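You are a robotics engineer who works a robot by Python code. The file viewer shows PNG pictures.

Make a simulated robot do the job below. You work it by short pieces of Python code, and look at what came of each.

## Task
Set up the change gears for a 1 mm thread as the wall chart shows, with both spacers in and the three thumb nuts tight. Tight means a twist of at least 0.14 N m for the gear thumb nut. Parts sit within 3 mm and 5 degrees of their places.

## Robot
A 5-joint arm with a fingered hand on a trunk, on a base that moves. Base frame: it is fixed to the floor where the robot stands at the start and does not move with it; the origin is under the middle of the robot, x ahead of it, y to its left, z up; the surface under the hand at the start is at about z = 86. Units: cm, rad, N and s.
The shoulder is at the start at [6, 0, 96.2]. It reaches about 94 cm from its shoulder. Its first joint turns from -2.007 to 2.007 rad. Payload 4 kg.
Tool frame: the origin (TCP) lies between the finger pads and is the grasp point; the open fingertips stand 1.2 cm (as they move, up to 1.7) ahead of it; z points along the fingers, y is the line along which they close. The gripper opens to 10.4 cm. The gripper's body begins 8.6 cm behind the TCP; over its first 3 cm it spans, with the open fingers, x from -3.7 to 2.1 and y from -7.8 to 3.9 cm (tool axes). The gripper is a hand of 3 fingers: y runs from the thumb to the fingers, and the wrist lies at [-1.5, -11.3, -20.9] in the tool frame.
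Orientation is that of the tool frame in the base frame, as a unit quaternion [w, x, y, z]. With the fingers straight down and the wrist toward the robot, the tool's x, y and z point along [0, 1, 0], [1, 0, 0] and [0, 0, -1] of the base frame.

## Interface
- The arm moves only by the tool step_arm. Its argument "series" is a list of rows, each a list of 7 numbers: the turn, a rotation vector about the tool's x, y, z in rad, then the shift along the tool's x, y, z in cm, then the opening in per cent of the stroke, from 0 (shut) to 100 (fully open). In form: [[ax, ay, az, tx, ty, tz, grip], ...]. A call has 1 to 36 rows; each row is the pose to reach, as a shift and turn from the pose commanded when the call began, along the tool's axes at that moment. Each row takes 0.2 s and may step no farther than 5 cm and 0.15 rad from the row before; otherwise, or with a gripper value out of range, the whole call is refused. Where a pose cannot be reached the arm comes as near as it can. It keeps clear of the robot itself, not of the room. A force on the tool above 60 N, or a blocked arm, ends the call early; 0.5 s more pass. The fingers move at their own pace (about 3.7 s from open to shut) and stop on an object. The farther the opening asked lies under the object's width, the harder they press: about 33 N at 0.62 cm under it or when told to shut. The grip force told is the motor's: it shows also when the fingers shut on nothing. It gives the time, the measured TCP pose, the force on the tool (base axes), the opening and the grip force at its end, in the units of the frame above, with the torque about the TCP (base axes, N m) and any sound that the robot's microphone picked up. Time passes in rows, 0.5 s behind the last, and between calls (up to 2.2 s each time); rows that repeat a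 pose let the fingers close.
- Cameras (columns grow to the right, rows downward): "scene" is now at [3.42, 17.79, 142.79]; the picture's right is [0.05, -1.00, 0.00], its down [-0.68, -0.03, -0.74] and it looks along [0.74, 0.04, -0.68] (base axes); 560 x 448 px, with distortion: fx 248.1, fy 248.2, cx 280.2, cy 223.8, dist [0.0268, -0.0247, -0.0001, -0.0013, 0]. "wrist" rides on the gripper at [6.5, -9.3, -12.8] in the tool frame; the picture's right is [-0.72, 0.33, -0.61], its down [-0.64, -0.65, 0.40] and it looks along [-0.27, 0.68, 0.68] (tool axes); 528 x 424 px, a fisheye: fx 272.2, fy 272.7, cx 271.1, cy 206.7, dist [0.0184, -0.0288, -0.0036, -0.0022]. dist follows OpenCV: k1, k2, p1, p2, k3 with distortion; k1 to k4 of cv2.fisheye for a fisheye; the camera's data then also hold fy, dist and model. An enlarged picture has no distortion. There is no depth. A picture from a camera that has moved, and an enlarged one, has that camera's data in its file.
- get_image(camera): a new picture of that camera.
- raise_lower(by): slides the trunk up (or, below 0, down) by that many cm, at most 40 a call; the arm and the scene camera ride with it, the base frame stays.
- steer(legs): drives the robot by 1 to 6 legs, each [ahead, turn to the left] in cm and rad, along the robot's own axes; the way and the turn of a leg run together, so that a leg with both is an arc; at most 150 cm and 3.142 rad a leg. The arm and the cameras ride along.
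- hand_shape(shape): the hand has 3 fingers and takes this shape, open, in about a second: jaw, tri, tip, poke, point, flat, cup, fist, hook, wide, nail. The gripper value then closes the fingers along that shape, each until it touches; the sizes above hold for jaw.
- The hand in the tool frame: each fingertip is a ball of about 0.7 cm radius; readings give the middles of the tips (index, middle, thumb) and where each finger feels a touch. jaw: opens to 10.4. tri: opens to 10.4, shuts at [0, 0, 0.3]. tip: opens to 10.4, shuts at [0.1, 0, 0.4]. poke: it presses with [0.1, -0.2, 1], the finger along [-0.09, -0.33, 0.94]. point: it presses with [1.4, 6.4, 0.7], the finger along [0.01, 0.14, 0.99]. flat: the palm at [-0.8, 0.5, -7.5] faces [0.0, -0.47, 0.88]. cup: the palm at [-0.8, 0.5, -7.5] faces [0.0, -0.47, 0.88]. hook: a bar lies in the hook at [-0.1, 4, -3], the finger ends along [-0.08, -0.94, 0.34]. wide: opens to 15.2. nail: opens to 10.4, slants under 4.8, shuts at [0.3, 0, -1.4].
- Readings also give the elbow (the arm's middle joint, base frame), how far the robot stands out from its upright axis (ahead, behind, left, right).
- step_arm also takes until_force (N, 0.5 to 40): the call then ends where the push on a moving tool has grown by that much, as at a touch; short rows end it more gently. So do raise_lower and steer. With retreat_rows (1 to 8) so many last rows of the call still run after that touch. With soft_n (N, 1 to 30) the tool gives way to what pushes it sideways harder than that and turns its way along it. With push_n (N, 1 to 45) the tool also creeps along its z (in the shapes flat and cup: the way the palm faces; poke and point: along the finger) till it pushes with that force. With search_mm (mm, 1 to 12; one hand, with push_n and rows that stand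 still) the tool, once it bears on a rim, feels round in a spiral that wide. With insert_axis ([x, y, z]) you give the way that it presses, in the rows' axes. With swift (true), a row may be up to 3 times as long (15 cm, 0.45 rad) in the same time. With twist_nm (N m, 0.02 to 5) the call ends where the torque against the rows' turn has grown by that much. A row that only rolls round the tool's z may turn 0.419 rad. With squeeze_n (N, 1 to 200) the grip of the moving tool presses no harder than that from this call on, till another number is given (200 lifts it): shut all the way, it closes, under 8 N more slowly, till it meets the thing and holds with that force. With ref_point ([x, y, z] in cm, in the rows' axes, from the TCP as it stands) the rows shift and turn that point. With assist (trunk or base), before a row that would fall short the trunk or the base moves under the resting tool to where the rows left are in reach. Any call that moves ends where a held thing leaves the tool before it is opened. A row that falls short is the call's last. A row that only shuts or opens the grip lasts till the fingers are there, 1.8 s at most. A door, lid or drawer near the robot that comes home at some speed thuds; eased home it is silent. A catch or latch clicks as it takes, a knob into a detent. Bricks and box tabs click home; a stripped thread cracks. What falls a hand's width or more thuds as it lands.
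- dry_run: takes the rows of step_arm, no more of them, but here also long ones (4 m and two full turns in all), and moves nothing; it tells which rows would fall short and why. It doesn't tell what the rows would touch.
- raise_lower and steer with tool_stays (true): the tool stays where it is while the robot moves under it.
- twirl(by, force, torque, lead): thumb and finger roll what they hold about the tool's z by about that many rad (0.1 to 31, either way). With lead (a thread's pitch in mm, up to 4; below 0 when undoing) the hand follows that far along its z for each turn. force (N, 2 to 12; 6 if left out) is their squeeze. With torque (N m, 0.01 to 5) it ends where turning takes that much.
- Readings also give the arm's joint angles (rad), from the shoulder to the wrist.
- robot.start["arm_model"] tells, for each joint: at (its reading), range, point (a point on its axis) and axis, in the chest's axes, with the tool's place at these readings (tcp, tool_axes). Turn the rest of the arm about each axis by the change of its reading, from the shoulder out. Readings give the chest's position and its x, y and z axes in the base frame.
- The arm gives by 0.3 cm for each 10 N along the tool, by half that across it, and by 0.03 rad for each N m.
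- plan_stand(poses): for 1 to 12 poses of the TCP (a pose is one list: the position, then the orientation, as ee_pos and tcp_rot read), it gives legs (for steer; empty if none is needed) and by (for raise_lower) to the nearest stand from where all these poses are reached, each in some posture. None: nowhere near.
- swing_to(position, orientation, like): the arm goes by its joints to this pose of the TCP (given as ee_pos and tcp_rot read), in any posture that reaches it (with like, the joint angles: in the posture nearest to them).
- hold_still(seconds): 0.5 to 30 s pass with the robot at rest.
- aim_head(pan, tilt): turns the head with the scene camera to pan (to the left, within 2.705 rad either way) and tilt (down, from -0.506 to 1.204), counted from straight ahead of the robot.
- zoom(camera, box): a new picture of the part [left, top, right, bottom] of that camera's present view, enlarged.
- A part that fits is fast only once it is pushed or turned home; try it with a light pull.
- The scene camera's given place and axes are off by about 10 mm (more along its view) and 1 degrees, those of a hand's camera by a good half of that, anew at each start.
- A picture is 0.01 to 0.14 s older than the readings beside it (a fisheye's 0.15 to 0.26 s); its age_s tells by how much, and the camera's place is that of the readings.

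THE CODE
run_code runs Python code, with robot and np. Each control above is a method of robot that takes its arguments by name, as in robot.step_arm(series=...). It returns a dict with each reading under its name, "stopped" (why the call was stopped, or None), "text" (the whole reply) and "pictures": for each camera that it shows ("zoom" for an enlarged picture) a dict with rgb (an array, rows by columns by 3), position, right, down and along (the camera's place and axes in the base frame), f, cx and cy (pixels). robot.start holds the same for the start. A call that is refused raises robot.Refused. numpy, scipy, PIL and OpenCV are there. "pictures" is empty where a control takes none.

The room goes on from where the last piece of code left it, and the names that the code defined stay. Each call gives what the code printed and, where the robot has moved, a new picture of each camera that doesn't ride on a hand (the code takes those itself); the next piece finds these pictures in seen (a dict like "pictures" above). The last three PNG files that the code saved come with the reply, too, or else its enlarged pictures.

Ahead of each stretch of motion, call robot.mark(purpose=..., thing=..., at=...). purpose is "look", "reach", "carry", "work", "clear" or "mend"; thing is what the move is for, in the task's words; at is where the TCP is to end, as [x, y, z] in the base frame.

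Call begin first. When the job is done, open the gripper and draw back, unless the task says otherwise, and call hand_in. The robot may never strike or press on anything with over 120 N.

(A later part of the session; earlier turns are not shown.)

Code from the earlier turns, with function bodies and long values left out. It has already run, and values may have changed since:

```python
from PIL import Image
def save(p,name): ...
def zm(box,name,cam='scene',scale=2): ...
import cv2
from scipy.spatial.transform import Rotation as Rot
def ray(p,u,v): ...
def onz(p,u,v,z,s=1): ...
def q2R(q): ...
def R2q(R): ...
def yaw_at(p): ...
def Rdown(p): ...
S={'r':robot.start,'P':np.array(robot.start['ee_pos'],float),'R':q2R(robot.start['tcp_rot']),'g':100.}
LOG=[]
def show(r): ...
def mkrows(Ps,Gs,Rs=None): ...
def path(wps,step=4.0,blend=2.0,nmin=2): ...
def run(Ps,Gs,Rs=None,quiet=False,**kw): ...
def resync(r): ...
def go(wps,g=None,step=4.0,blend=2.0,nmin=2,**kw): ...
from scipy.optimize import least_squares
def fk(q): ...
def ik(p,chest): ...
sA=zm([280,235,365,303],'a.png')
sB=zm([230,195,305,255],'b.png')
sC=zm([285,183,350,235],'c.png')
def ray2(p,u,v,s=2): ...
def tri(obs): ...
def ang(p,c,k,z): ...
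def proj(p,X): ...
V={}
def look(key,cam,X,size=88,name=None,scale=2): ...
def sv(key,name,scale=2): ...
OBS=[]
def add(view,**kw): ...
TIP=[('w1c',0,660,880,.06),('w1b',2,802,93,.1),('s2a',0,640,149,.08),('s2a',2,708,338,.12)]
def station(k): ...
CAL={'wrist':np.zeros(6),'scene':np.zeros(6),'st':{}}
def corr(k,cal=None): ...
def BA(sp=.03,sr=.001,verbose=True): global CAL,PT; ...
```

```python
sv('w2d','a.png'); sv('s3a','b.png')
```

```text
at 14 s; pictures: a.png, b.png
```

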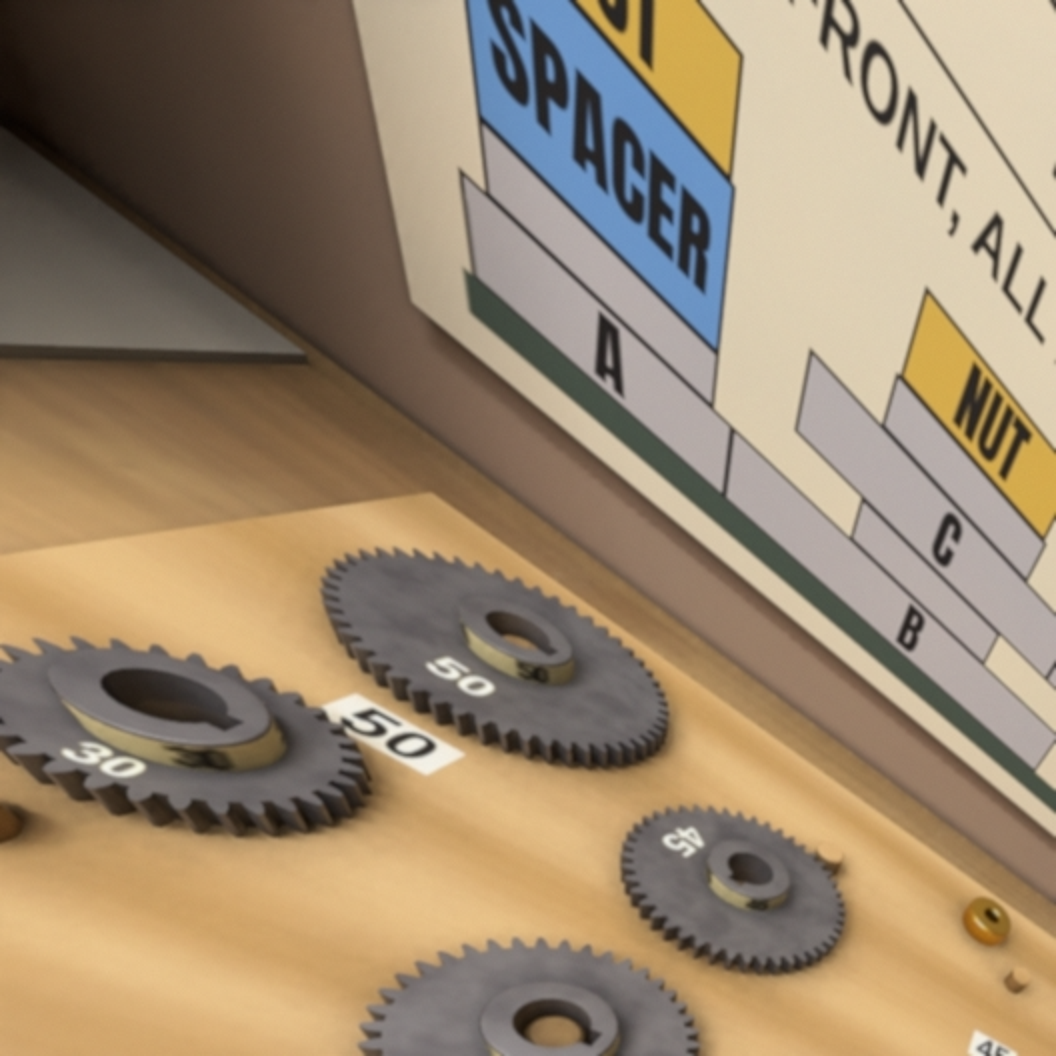

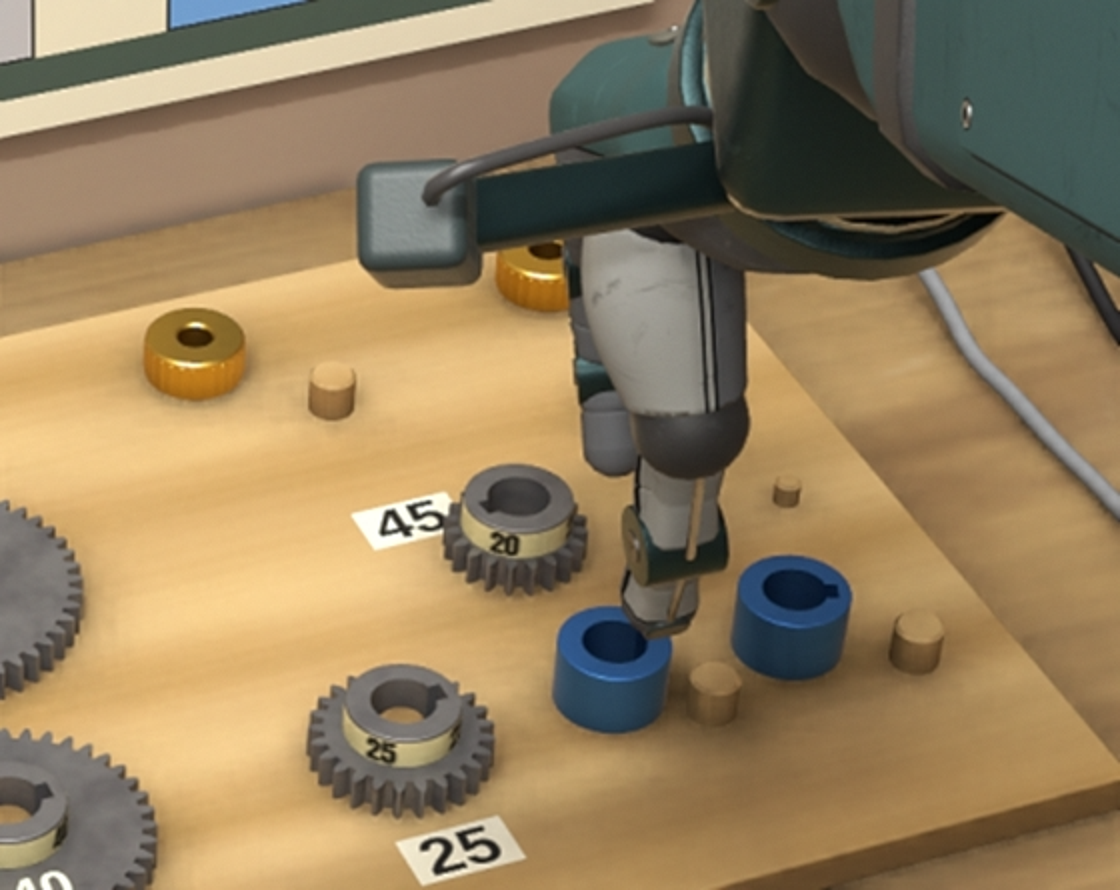

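```python
add('w2a',hs1=(591,523))
add('w2b',l451=(261,437),l454=(230,534),h20=(515,682),nn2=(891,327))
add('w2c',l402=(164,618),l403=(61,742),l251=(805,705),l252=(964,753),l253=(930,850),l254=(760,804),h40=(251,263),h25=(981,553))
add('w2d',l502=(465,757),l503=(427,774),h45=(749,868),h30=(165,695),h50=(520,630))
TIP+=[('w2a',0,964,213,.06),('w2b',0,731,869,.06),('w2a',2,680,820,.2),('s3a',0,615,442,.1),('s3a',2,660,597,.12)]
BA(sp=.05,sr=.0015)
def P2(k,u,v,z): return onz(corr(k),u,v,z,2)
def circ(k,pts,z):
    X=np.array([P2(k,*p,z)[:2] for p in pts]); A=np.c_[2*X,np.ones(len(X))]; s=np.linalg.lstsq(A,(X**2).sum(1),rcond=None)[0]; rr=np.sqrt(s[2]+s[:2]@s[:2]); return s[:2],2*rr
zh=PT['hs1'][2]
print('sp out',circ('w2a',[(575,376),(714,535),(600,676),(461,515)],zh),'bore',circ('w2a',[(585,436),(518,515),(597,610),(655,480)],zh))
k1,k2=P2('w2a',690,528,zh),P2('w2a',683,583,zh); m=(k1+k2)/2-PT['hs1']; print('keyway',np.linalg.norm(k1-k2),np.linalg.norm(m),np.degrees(np.arctan2(m[1],m[0])))
zt=PT['tB'][2]
print('tip',circ('w1f',[(592,484),(640,432),(691,484),(641,536)],zt))
for dz in (.8,.9,1.,1.1,1.2): print(dz,'thr',circ('w1f',[(528,515),(545,560),(590,576),(545,470)],zt-dz),'shoulder',circ('w1f',[(499,515),(582,603),(582,427),(650,570)],zt-dz),'sleeve',circ('w1f',[(466,520),(575,632),(582,405),(668,582)],zt-dz))
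k1,k2=P2('w1f',704,533,zt-1.1),P2('w1f',686,589,zt-1.1); m=(k1+k2)/2-PT['tB']; print('keyB',np.linalg.norm(k1-k2),np.linalg.norm(m[:2]),np.degrees(np.arctan2(m[1],m[0])))
k1,k2=P2('w1a',713,159,zt-1.1),P2('w1a',697,190,zt-1.1); m=(k1+k2)/2-PT['tA']; print('keyA',np.linalg.norm(k1-k2),np.linalg.norm(m[:2]),np.degrees(np.arctan2(m[1],m[0])))
print(np.linalg.norm(PT['tA']-PT['tB']),np.linalg.norm(PT['tD']-PT['tB']))
```

```text
rms 0.714331279875637 bad []
tips [('w1c', 0, array([-0.06 ,  0.007, -0.061])), ('w1b', 2, array([-0.028,  0.001, -0.015])), ('s2a', 0, array([-0.054,  0.016, -0.062])), ('s2a', 2, array([0.014, 0.024, 0.008])), ('w2a', 0, array([0.025, 0.001, 0.023])), ('w2b', 0, array([0.042, 0.005, 0.037])), ('w2a', 2, array([ 0.25 , -0.117,  0.183])), ('s3a', 0, array([-0.041, -0.03 , -0.048])), ('s3a', 2, array([ 0.105, -0.03 ,  0.132]))]
wrist [-0.269 -0.043  0.767  0.003  0.001 -0.016] [0.058 0.067 0.217 0.002 0.002 0.003]
scene [ 0.18  -1.393 -1.255  0.022 -0.019  0.004] [0.173 0.167 0.305 0.002 0.002 0.003]
{'w1': array([-0.031,  0.036, -0.009,  0.001, -0.001, -0.   ]), 'w2': array([ 0.035, -0.036,  0.001, -0.001,  0.001,  0.001])}
{'b': np.float64(87.85), 'c': np.float64(88.06), 'h': np.float64(88.71), 'l': np.float64(87.13), 'n': np.float64(88.26), 'p': np.float64(87.74), 't': np.float64(92.11)} [0.19  0.181 0.164 0.165 0.232 0.17  0.177]
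cA [38.735 15.534 88.061]
cB [40.469 11.405 88.061]
h20 [66.345 10.525 88.715]
h25 [59.192 13.271 88.715]
h30 [55.625 31.33  88.715]
h40 [55.713 21.544 88.715]
h45 [63.594 23.821 88.715]
h50 [63.676 33.512 88.715]
hs1 [61.349  8.655 88.715]
hs2 [63.329  4.627 88.715]
nn1 [72.834 17.996 88.258]
nn2 [76.86   9.38  88.258]
nn3 [71.707  7.264 88.258]
tA [38.823 15.555 92.109]
tB [40.571 11.374 92.109]
tD [42.739  6.249 92.109]
sp out (array([61.361,  8.649]), np.float64(2.4530972432747964)) bore (array([61.383,  8.631]), np.float64(1.4455338756038014))
keyway 0.47797110152981465 0.96081446852334 -64.25103587912066
tip (array([40.577, 11.369]), np.float64(0.6196768728789016))
0.8 thr (array([40.546, 11.373]), np.float64(0.7768908607520946)) shoulder (array([40.526, 11.383]), np.float64(1.0812102088086546)) sleeve (array([40.484, 11.399]), np.float64(1.394489147953752))
0.9 thr (array([40.585, 11.361]), np.float64(0.780584329326064)) shoulder (array([40.564, 11.371]), np.float64(1.0863504622669562)) sleeve (array([40.523, 11.386]), np.float64(1.4011187816817987))
1.0 thr (array([40.624, 11.348]), np.float64(0.7842777979100236)) shoulder (array([40.603, 11.358]), np.float64(1.0914907157258362)) sleeve (array([40.562, 11.374]), np.float64(1.4077484154074242))
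1.1 thr (array([40.663, 11.335]), np.float64(0.7879712664865195)) shoulder (array([40.642, 11.345]), np.float64(1.0966309691852865)) sleeve (array([40.6  , 11.361]), np.float64(1.414378049134199))
1.2 thr (array([40.702, 11.322]), np.float64(0.7916647350671445)) shoulder (array([40.681, 11.332]), np.float64(1.1017712226399337)) sleeve (array([40.639, 11.348]), np.float64(1.421007682859227))
keyB 0.3681145384824387 0.8283441276843471 -65.00972406253877
keyA 0.3748237666208721 0.8589721751889344 -70.4971240469397
4.531578890098653 5.565380132634817
at 14 s; pictures: none, as the robot has not moved
```

```python
def fkpos(r):
    P,R,_=fk(r['joint angles']); return P+np.array([-7.9,0.055,96.21])
for r_ in LOG: print(r_['ee_pos'],fkpos(r_),r_['chest position'])
r=go([[61.36,8.65,91],[61.36,8.65,88.5]],step=1.8,blend=1)
print(fkpos(r))
look('w3a','wrist',S['P'],110,'a.png'); look('s4a','scene',S['P'],60,'b.png')
```

```text
[42.01, 9.16, 99.92] [42.008  9.065 99.987] [-7.9, 0.05, 96.21]
[60.64, 8.61, 93.19] [60.695  8.585 93.061] [-7.9, 0.05, 96.21]
t 15.2 pos [61.51, 8.75, 88.55] cmd [61.36  8.65 88.5 ] rerr [-0.001 -0.001 -0.   ] F [1.1, 0.4, -1.0] M [-0.04, 0.01, 0.02] gap 3.26 ff 0.1 stop None
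    fingertips : [[0.03, 2.43, 0.4], [-0.94, -0.39, -4.69], [-0.03, -2.52, 0.27]]
    joints allow a turn about the tool's z of : [0.0, 0.0]
[61.442  8.67  88.541]
at 15 s; pictures: scene, a.png, b.png
```

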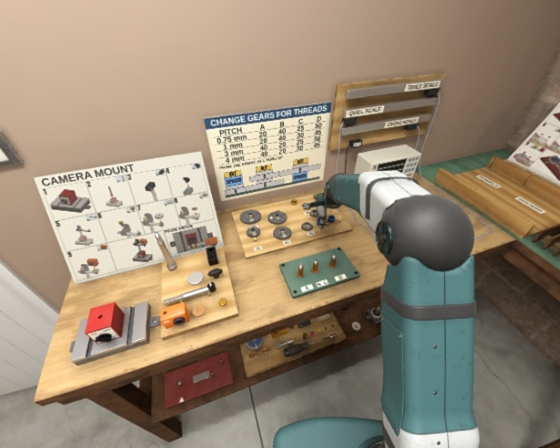

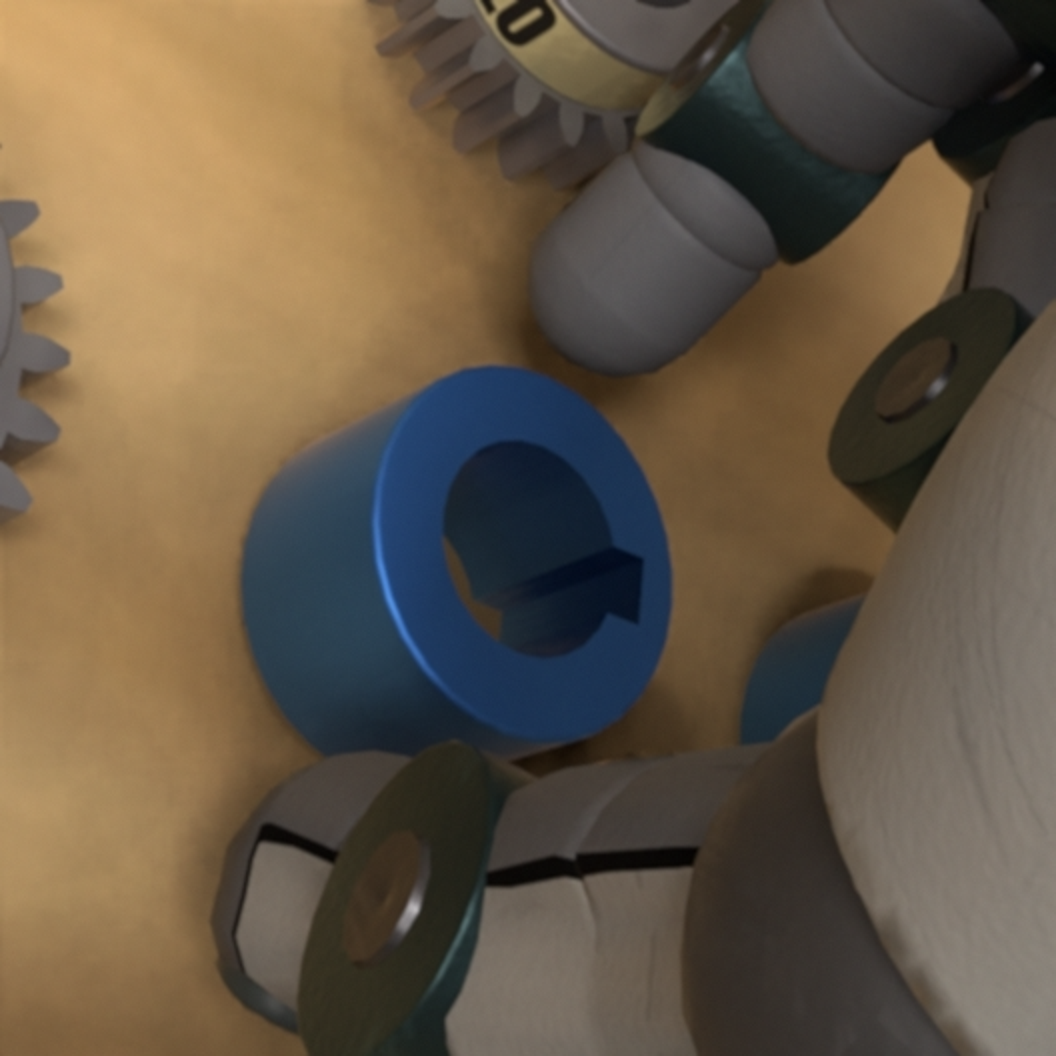

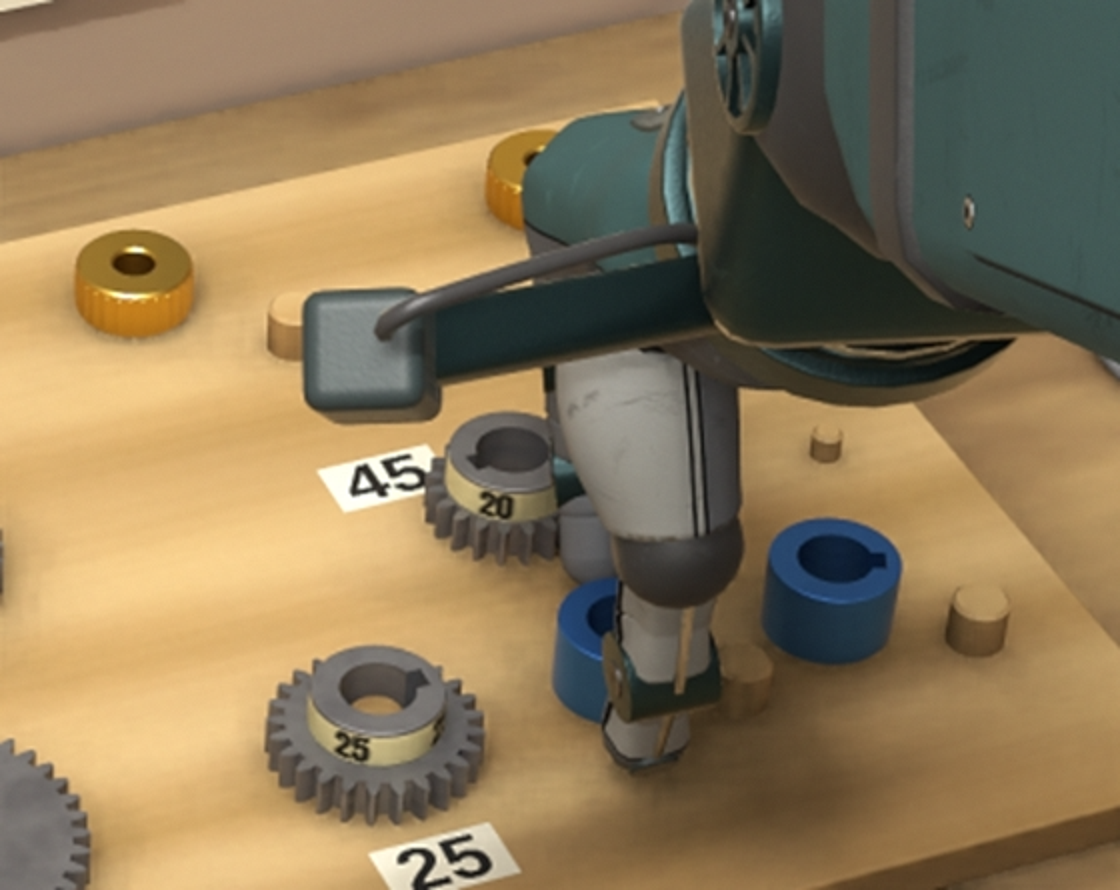

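```python
CH=np.array([-7.9,0.055,96.21])
def fkpose(r):
    P,R,_=fk(r['joint angles']); U,_,Wt=np.linalg.svd(R); return P+CH,U@Wt
ms=[]
for k in ('w1a','w2a','w3a'):
    p=V[k]; Pt,Rt=fkpose(p['r']); Rc=np.stack([p['right'],p['down'],p['along']],1)
    ms.append((Rt.T@(p['position']-Pt),Rt.T@Rc)); print(ms[-1][0],q2R(p['r']['tcp_rot']).T@(p['position']-p['r']['ee_pos']),Rot.from_matrix(ms[-1][1]).as_rotvec())
print(circ('w3a',[(512,440),(444,520),(548,658),(600,510)],zh),circ('w3a',[(500,365),(375,520),(552,742),(672,585)],zh))
```

```text
[  6.518  -9.164 -13.002] [  6.42   -9.17  -13.078] [-0.677  0.837  2.344]
[  6.489  -9.207 -12.935] [  6.447  -9.141 -12.822] [-0.679  0.838  2.345]
[  6.571  -9.265 -12.855] [  6.488  -9.328 -12.862] [-0.678  0.835  2.345]
(array([60.984,  8.918]), np.float64(1.3825267781467963)) (array([60.979,  8.922]), np.float64(2.4010917082368626))
at 15 s; pictures: none, as the robot has not moved
```

```python
MP=np.array([6.5,-9.25,-12.88]); MR=Rot.from_matrix([m[1] for m in ms]).mean().as_matrix()
def fixpose(k):
    p=V[k]
    if p['cam']=='wrist':
        Pt,Rt=fkpose(p['r']); p['position']=Pt+Rt@MP; p['R0']=Rt@MR
    else:
        p['position']=np.array([-4.5,17.785,142.79]); p['R0']=V['s2a']['R0']
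for k in V: fixpose(k)
_look=look
def look(key,cam,X,size=88,name=None,scale=2):
    p=_look(key,cam,X,size,name,scale); fixpose(key); return p
look('w3b','wrist',PT['l252']+[1,0,0],110,'a.png'); look('w3c','wrist',PT['l451']+[1,0,0],130,'b.png'); look('w3d','wrist',PT['h45'],110,'c.png')
```

```text
at 15 s; pictures: a.png, b.png, c.png
```

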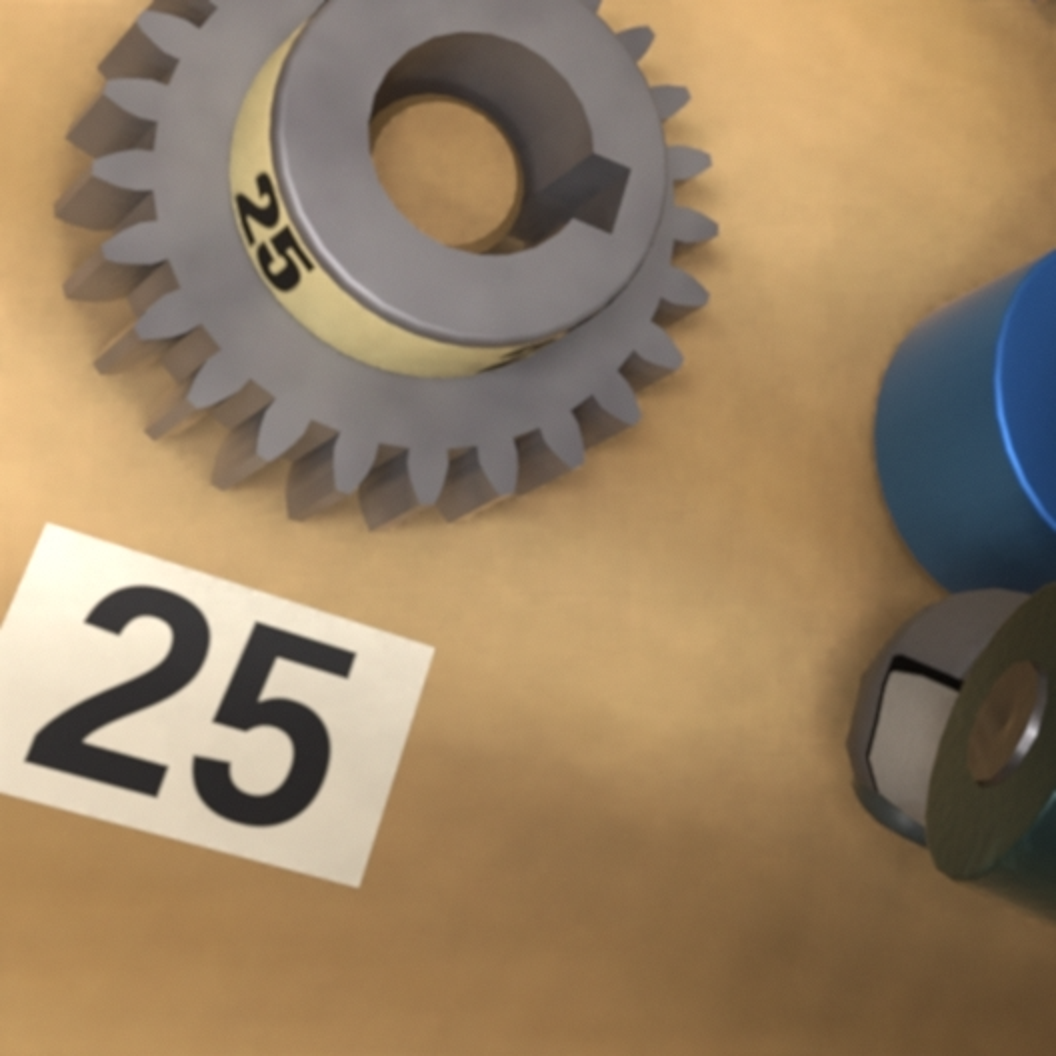

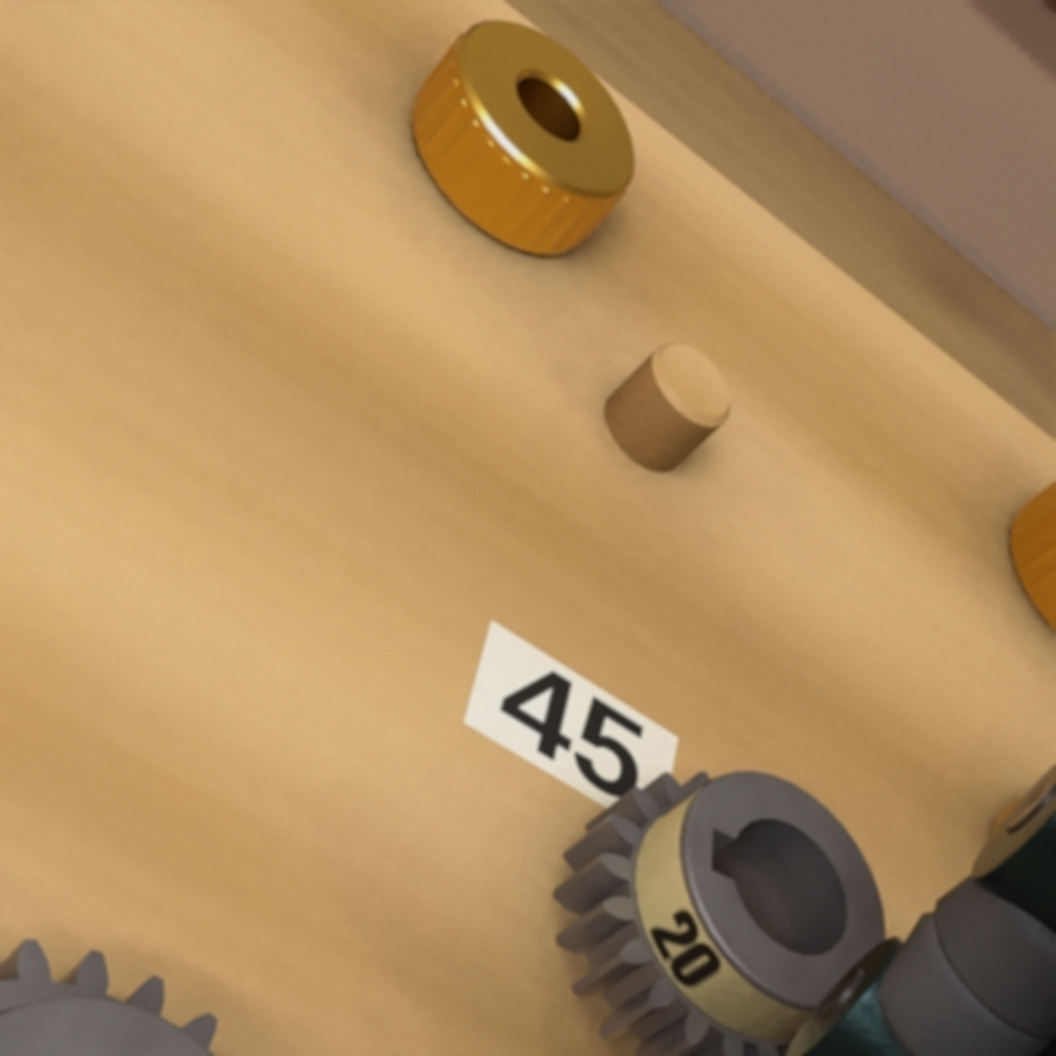

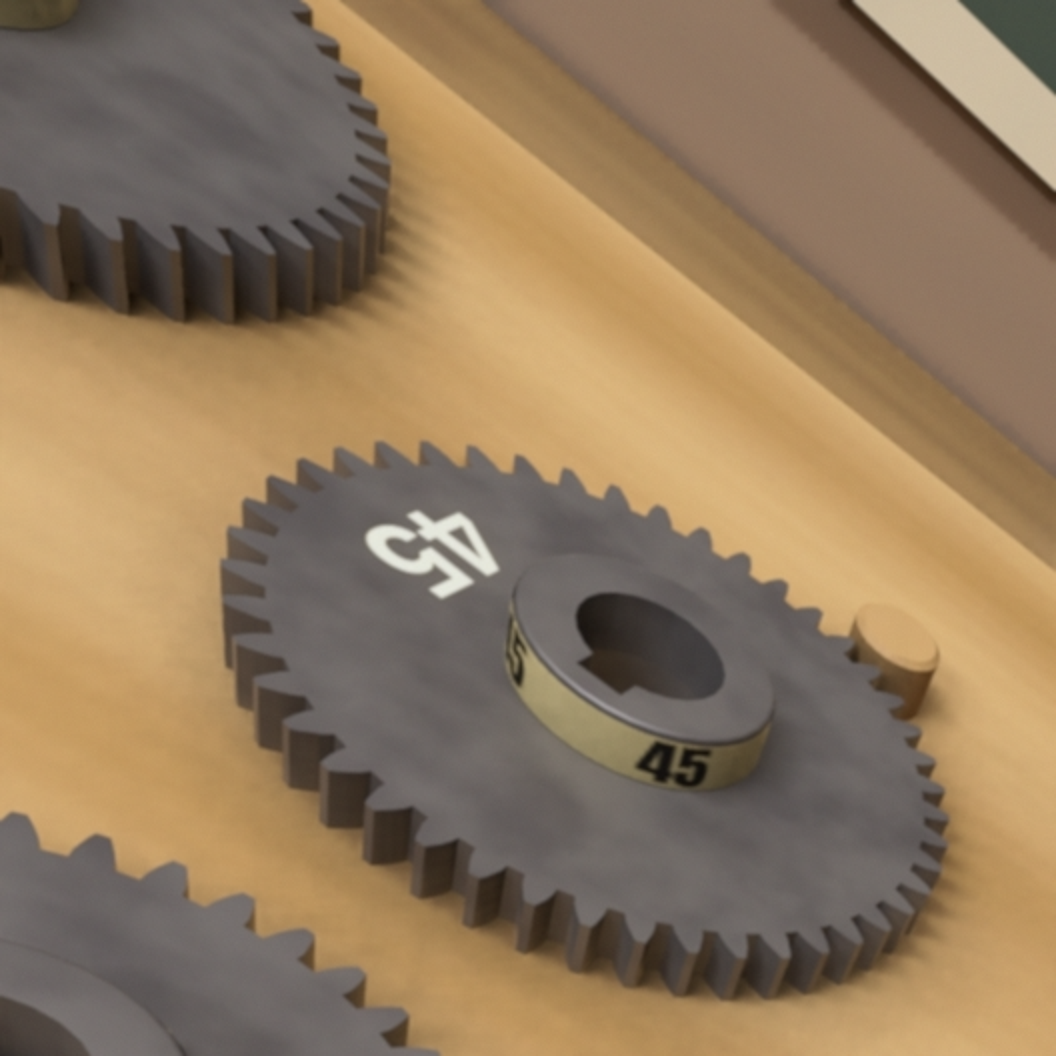

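```python
def pix(k,X): return (proj(corr(k),X)+.5)*2-.5
def cpix(k,pts,z):
    c,d=circ(k,pts,z); return tuple(pix(k,[*c,z])[0])
add('w3a',hs1=cpix('w3a',[(512,440),(444,520),(548,658),(600,510)],zh))
add('w3b',l251=(46,521),l252=(435,648),l253=(359,888),h25=cpix('w3b',[(468,32),(370,135),(495,254),(593,148)],zh))
add('w3c',l451=(491,620),l454=(464,721),l452=(679,737),nn1=(550,104),h20=(790,886)); add('w2b',l452=(438,536))
add('w3d',h45=(650,645))
TIP+=[('w3a',0,618,288,.06)]
for k in V:
    if 'r' in V[k]:
        Pt,Rt=fkpose(V[k]['r']); V[k]['r']=dict(V[k]['r'],ee_pos=Pt,tcp_rot=R2q(Rt))
BA(sp=.03,sr=.0008)
zh=PT['hs1'][2]
print(circ('w3a',[(512,440),(444,520),(548,658),(600,510)],zh),circ('w3a',[(500,365),(375,520),(552,742),(672,585)],zh))
print(np.linalg.norm(PT['tA']-PT['tB']),np.linalg.norm(PT['tD']-PT['tB']),np.linalg.norm(PT['l251']-PT['l252']),np.linalg.norm(PT['pA1']-PT['pA2']))
```

```text
rms 0.7146361272601521 bad []
tips [('w1c', 0, array([-0.024, -0.012, -0.02 ])), ('w1b', 2, array([-0.02 ,  0.003, -0.011])), ('s2a', 0, array([-0.017,  0.01 , -0.02 ])), ('s2a', 2, array([0.043, 0.055, 0.03 ])), ('w2a', 0, array([ 0.019, -0.011,  0.022])), ('w2b', 0, array([ 0.036, -0.007,  0.036])), ('w2a', 2, array([ 0.253, -0.096,  0.174])), ('s3a', 0, array([-0.047, -0.063, -0.051])), ('s3a', 2, array([ 0.098, -0.033,  0.123])), ('w3a', 0, array([-0.047,  0.047, -0.063]))]
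wrist [-0.091 -0.045  0.802  0.006 -0.003 -0.021] [0.046 0.049 0.215 0.002 0.002 0.002]
scene [ 0.596 -1.506 -1.228  0.019 -0.024 -0.001] [0.135 0.149 0.264 0.002 0.002 0.002]
{'w1': array([-0.014,  0.015,  0.001,  0.   , -0.   ,  0.   ]), 'w2': array([ 0.016,  0.001, -0.096, -0.   ,  0.001, -0.   ]), 'w3': array([-0.   , -0.017,  0.077, -0.   , -0.001,  0.   ])}
{'b': np.float64(87.82), 'c': np.float64(88.03), 'h': np.float64(88.61), 'l': np.float64(87.04), 'n': np.float64(88.18), 'p': np.float64(87.72), 't': np.float64(92.08)} [0.18  0.172 0.155 0.155 0.18  0.16  0.17 ]
cA [38.705 15.384 88.028]
cB [40.464 11.267 88.028]
h20 [66.345 10.548 88.614]
h25 [59.205 13.241 88.614]
h30 [55.499 31.296 88.614]
h40 [55.656 21.506 88.614]
h45 [63.512 23.816 88.614]
h50 [63.523 33.514 88.614]
hs1 [61.373  8.647 88.614]
hs2 [63.38   4.628 88.614]
nn1 [72.73  18.064 88.177]
nn2 [76.789  9.484 88.177]
nn3 [71.68   7.33  88.177]
tA [38.802 15.408 92.077]
tB [40.574 11.24  92.077]
tD [42.773  6.131 92.077]
(array([61.371,  8.65 ]), np.float64(1.4163641340834305)) (array([61.365,  8.653]), np.float64(2.459752308223342))
4.529061928853809 5.561303338536396 2.405907088688913 3.1909887513557944
at 15 s; pictures: none, as the robot has not moved
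```

```python
def grip(g,n=1,**kw):
    return run([S['P']]*n,[g]*n,[S['R']]*n,**kw)
r=grip(0,2,squeeze_n=9); print(r['text'])
look('w4a','wrist',S['P'],110,'a.png')
```

```text
t 16.9 pos [61.49, 8.75, 88.55] cmd [61.36  8.65 88.5 ] rerr [-0.001 -0.001 -0.   ] F [-0.3, 0.0, -0.1] M [0.02, -0.02, -0.01] gap 2.09 ff 9.4 stop None
    mean force : [0.02, -0.24, 0.26]
    fingertips : [[0.02, 1.93, 0.39], [-0.92, -0.37, -5.52], [0.01, -1.6, 0.35]]
    touch : [[-0.05, 1.5, 0.38], None, [-0.09, -1.01, 0.28]]
    joints allow a turn about the tool's z of : [0.0, 0.0]
time_s: 16.9
ee_pos: [61.49, 8.75, 88.55]
tcp_rot: [0.001, 0.666, 0.746, 0.0]
contact_force: [-0.3, 0.0, -0.1]
mean force: [0.02, -0.24, 0.26]
moment: [0.02, -0.02, -0.01]
finger_gap: 2.09
finger_force: 9.4
shape: tip
fingertips: [[0.02, 1.93, 0.39], [-0.92, -0.37, -5.52], [0.01, -1.6, 0.35]]
touch: [[-0.05, 1.5, 0.38], -, [-0.09, -1.01, 0.28]]
joint angles: [-0.112, 0.515, 0.0, 1.578, 0.0, 0.403, -0.002]
elbow: [17.93, 2.39, 123.86]
joints allow a turn about the tool's z of: [0.0, 0.0]
trunk travel left (down, up): [-47.5, 51.5]
robot x, y, heading: [-8.13, 0.14, -0.005]
stands out: [73.8, 28.6, 32.6, 32.6]
chest position: [-7.9, 0.05, 96.21]
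chest axes: [[1.0, 0.0, -0.0001], [0.0, 1.0, -0.0001], [0.0001, 0.0001, 1.0]]
head pan, tilt: [0.051, 0.744]
at 17 s; pictures: scene, a.png
```

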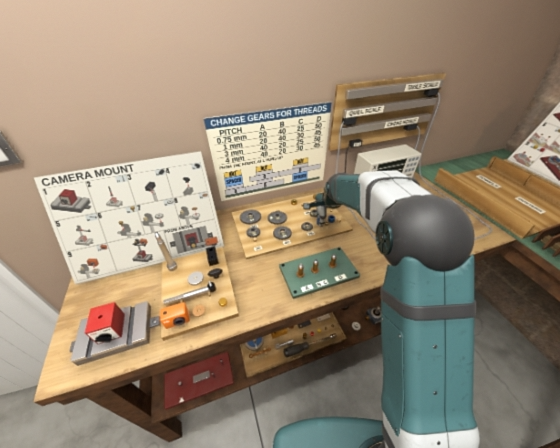

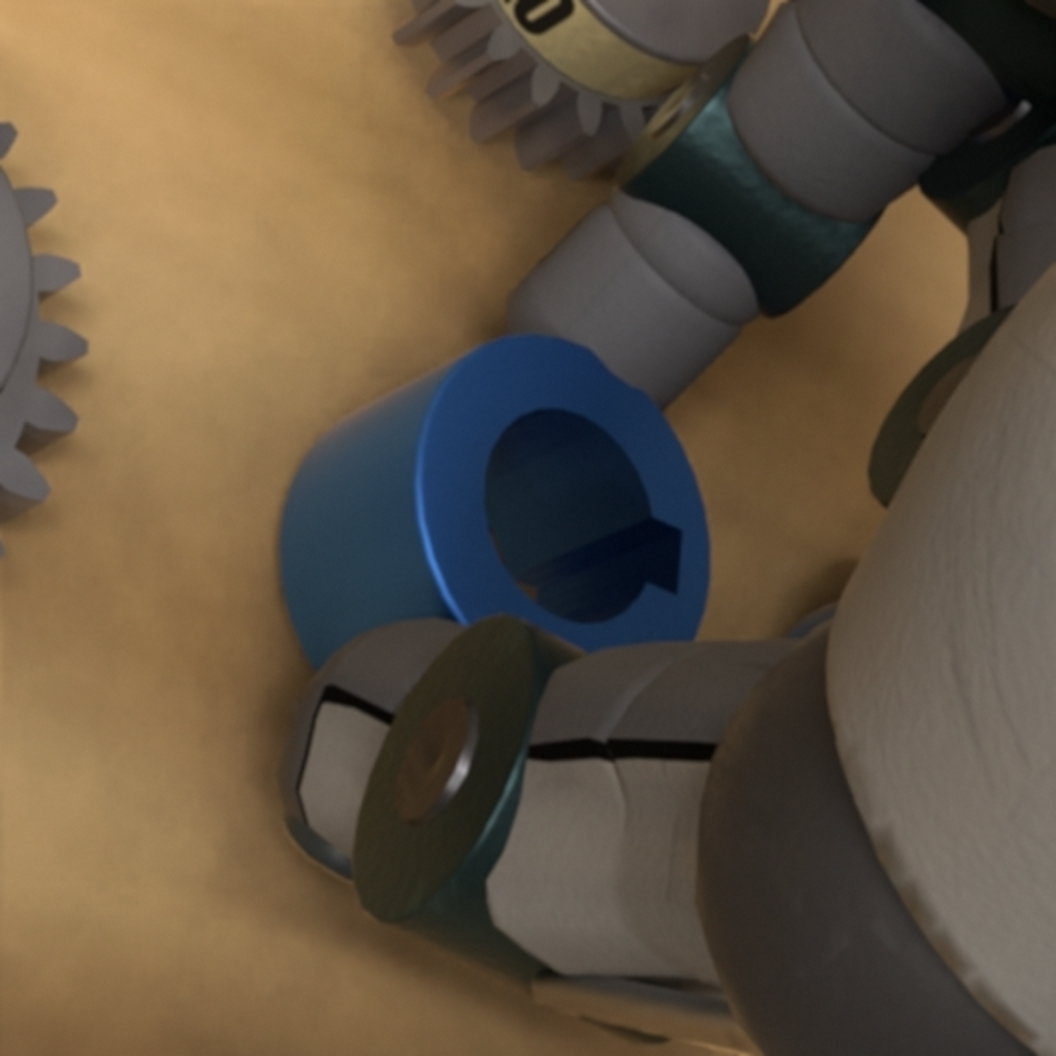

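```python
from scipy import ndimage as ndi
RB,RO,HH=0.71,1.23,1.58
def ring(c,r,th,ax=None):
    ax=np.array([0,0,1.]) if ax is None else ax/np.linalg.norm(ax)
    e1=np.array([1.,0,0]); e1=e1-ax*(e1@ax); e1/=np.linalg.norm(e1); e2=np.cross(ax,e1)
    return np.array(c)+r*(np.outer(np.cos(th),e1)+np.outer(np.sin(th),e2))
def edgefit(ks,model,x0,widths=(10,6,3,3),prior=None):
    # model(x,k)-> list of (centre,r,thetas,axis)
    ks=[ks] if isinstance(ks,str) else ks; x=np.array(x0,float); C={k:corr(k) for k in ks}
    I={k:ndi.gaussian_filter(np.sqrt(V[k]['rgb'].astype(float)+8),(.9,.9,0)) for k in ks}
    def pts(x,k,d=0): return proj(C[k],np.concatenate([ring(c,r,th+d,ax) for c,r,th,ax in model(x,k)]))
    for wd in widths:
        E={}
        for k in ks:
            p=pts(x,k); t=pts(x,k,.01)-p; n=np.c_[t[:,1],-t[:,0]]; n/=np.linalg.norm(n,axis=1)[:,None]
            s=np.arange(-wd,wd+.01,.25); Q=p[:,None]+n[:,None]*s[None,:,None]
            pr=np.stack([ndi.map_coordinates(I[k][...,c],[Q[...,1],Q[...,0]],order=2,mode='nearest') for c in range(3)],-1)
            g=np.linalg.norm(np.gradient(pr,axis=1),axis=-1); j=(g*np.exp(-.5*(s/(wd*1.2))**2)).argmax(1)
            ok=(j>0)&(j<len(s)-1)&(g.max(1)>.03)
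            E[k]=(p+n*s[j][:,None],n,ok)
        def f(x):
            o=[(((pts(x,k)-E[k][0])*E[k][1]).sum(1))[E[k][2]] for k in ks]
            if prior is not None: o.append((x-np.array(x0))/np.array(prior))
            return np.concatenate(o)
        sol=least_squares(f,x,loss='cauchy',f_scale=max(.5,wd/5)); x=sol.x
    return x,np.median(np.abs(sol.fun))
def overlay(k,rings,name,pts=()):
    im=cv2.resize(V[k]['rgb'],None,fx=2,fy=2,interpolation=cv2.INTER_CUBIC); im=(255*(im/255.)**.75).astype(np.uint8)
    for c,r,th,ax in rings:
        for u,v in pix(k,ring(c,r,th,ax)): cv2.circle(im,(int(round(u)),int(round(v))),1,(255,0,0),-1)
    for X in pts:
        u,v=pix(k,X)[0]; cv2.circle(im,(int(round(u)),int(round(v))),3,(0,255,0),-1)
    Image.fromarray(im).save(name)
def arc(a,b,n=40): return np.radians(np.linspace(a,b,n))
def axv(x): 
    a=np.array([x[3],x[4],1.]); return a/np.linalg.norm(a)
def spacer_model(x,k):
    a=axv(x); y=np.degrees(yaw_at(x[:3]))
    return [(x[:3],RB,arc(y-35,y+240,60),a),(x[:3]-a*.02,RO,arc(y-110,y-20,25),a),(x[:3]-a*(HH-.02),RO,arc(y+70,y+125,20),a)]
c,d=circ('w4a',[(550,408),(486,485),(587,622),(640,480)],zh); print(c,d)
x,e=edgefit('w3a',lambda x,k:[(x[:3],x[5],arc(-30,250,60),axv(x)),(x[:3]-axv(x)*.02,x[6],arc(-110,50,40),axv(x)),(x[:3]-axv(x)*x[7],x[6],arc(75,140,20),axv(x))],[61.37,8.65,zh,0,0,RB,RO,1.56],prior=[9,9,1e-3,1e-4,1e-4,1,1,1]); print(x,e)
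RB,RO,HH=x[5],x[6],x[7]+.02
x,e=edgefit('w4a',spacer_model,[*c,zh,0,0],prior=[9,9,.05,.05,.05]); print(x,e)
Pt,Rt=fkpose(S['r']); off=Rt.T@(x[:3]-Pt); print('in hand',off)
def tcp_for(X,off):
    p=np.array(X,float)
    for _ in range(3): p=np.array(X)-Rdown(p)@off
    return p
tg=tcp_for([*PT['tD'][:2],92.08+.6+HH],off); print(tg)
robot.mark(purpose='carry',thing='spacer onto stud D',at=[float(tg[0]),float(tg[1]),89.5])
r=go([[61.36,8.65,95.2],[tg[0]+2,tg[1]+.2,95.2],tg],blend=[4,1.5])
look('w5a','wrist',S['P']-[0,0,1.5],110,'a.png'); look('s5a','scene',S['P']-[0,0,1.5],60,'b.png'); look('w5b','wrist',(PT['tB']+PT['tA'])/2-[0,0,2],110,'c.png')
```

```text
[61.733  8.578] 1.421259640235812
[61.375  8.652 88.614 -0.    -0.     0.712  1.232  1.575] 0.2414398036870502
[61.609  8.648 88.767  0.018  0.003] 0.023082337311753555
in hand [-0.041  0.164 -0.226]
[42.605  6.156 94.049]
t 19.4 pos [42.72, 6.17, 94.1] cmd [42.605  6.156 94.049] rerr [-0.001 -0.001 -0.   ] F [0.0, 0.5, 0.0] M [0.0, -0.04, 0.03] gap 2.17 ff 9.3 stop None
    fingertips : [[0.02, 1.93, 0.39], [-0.85, -0.23, -5.82], [0.01, -1.6, 0.35]]
    touch : [[-0.01, 1.48, 0.4], None, [-0.13, -1.04, 0.3]]
    joints allow a turn about the tool's z of : [0.0, 0.0]
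at 19 s; pictures: scene, a.png, b.png, c.png
```

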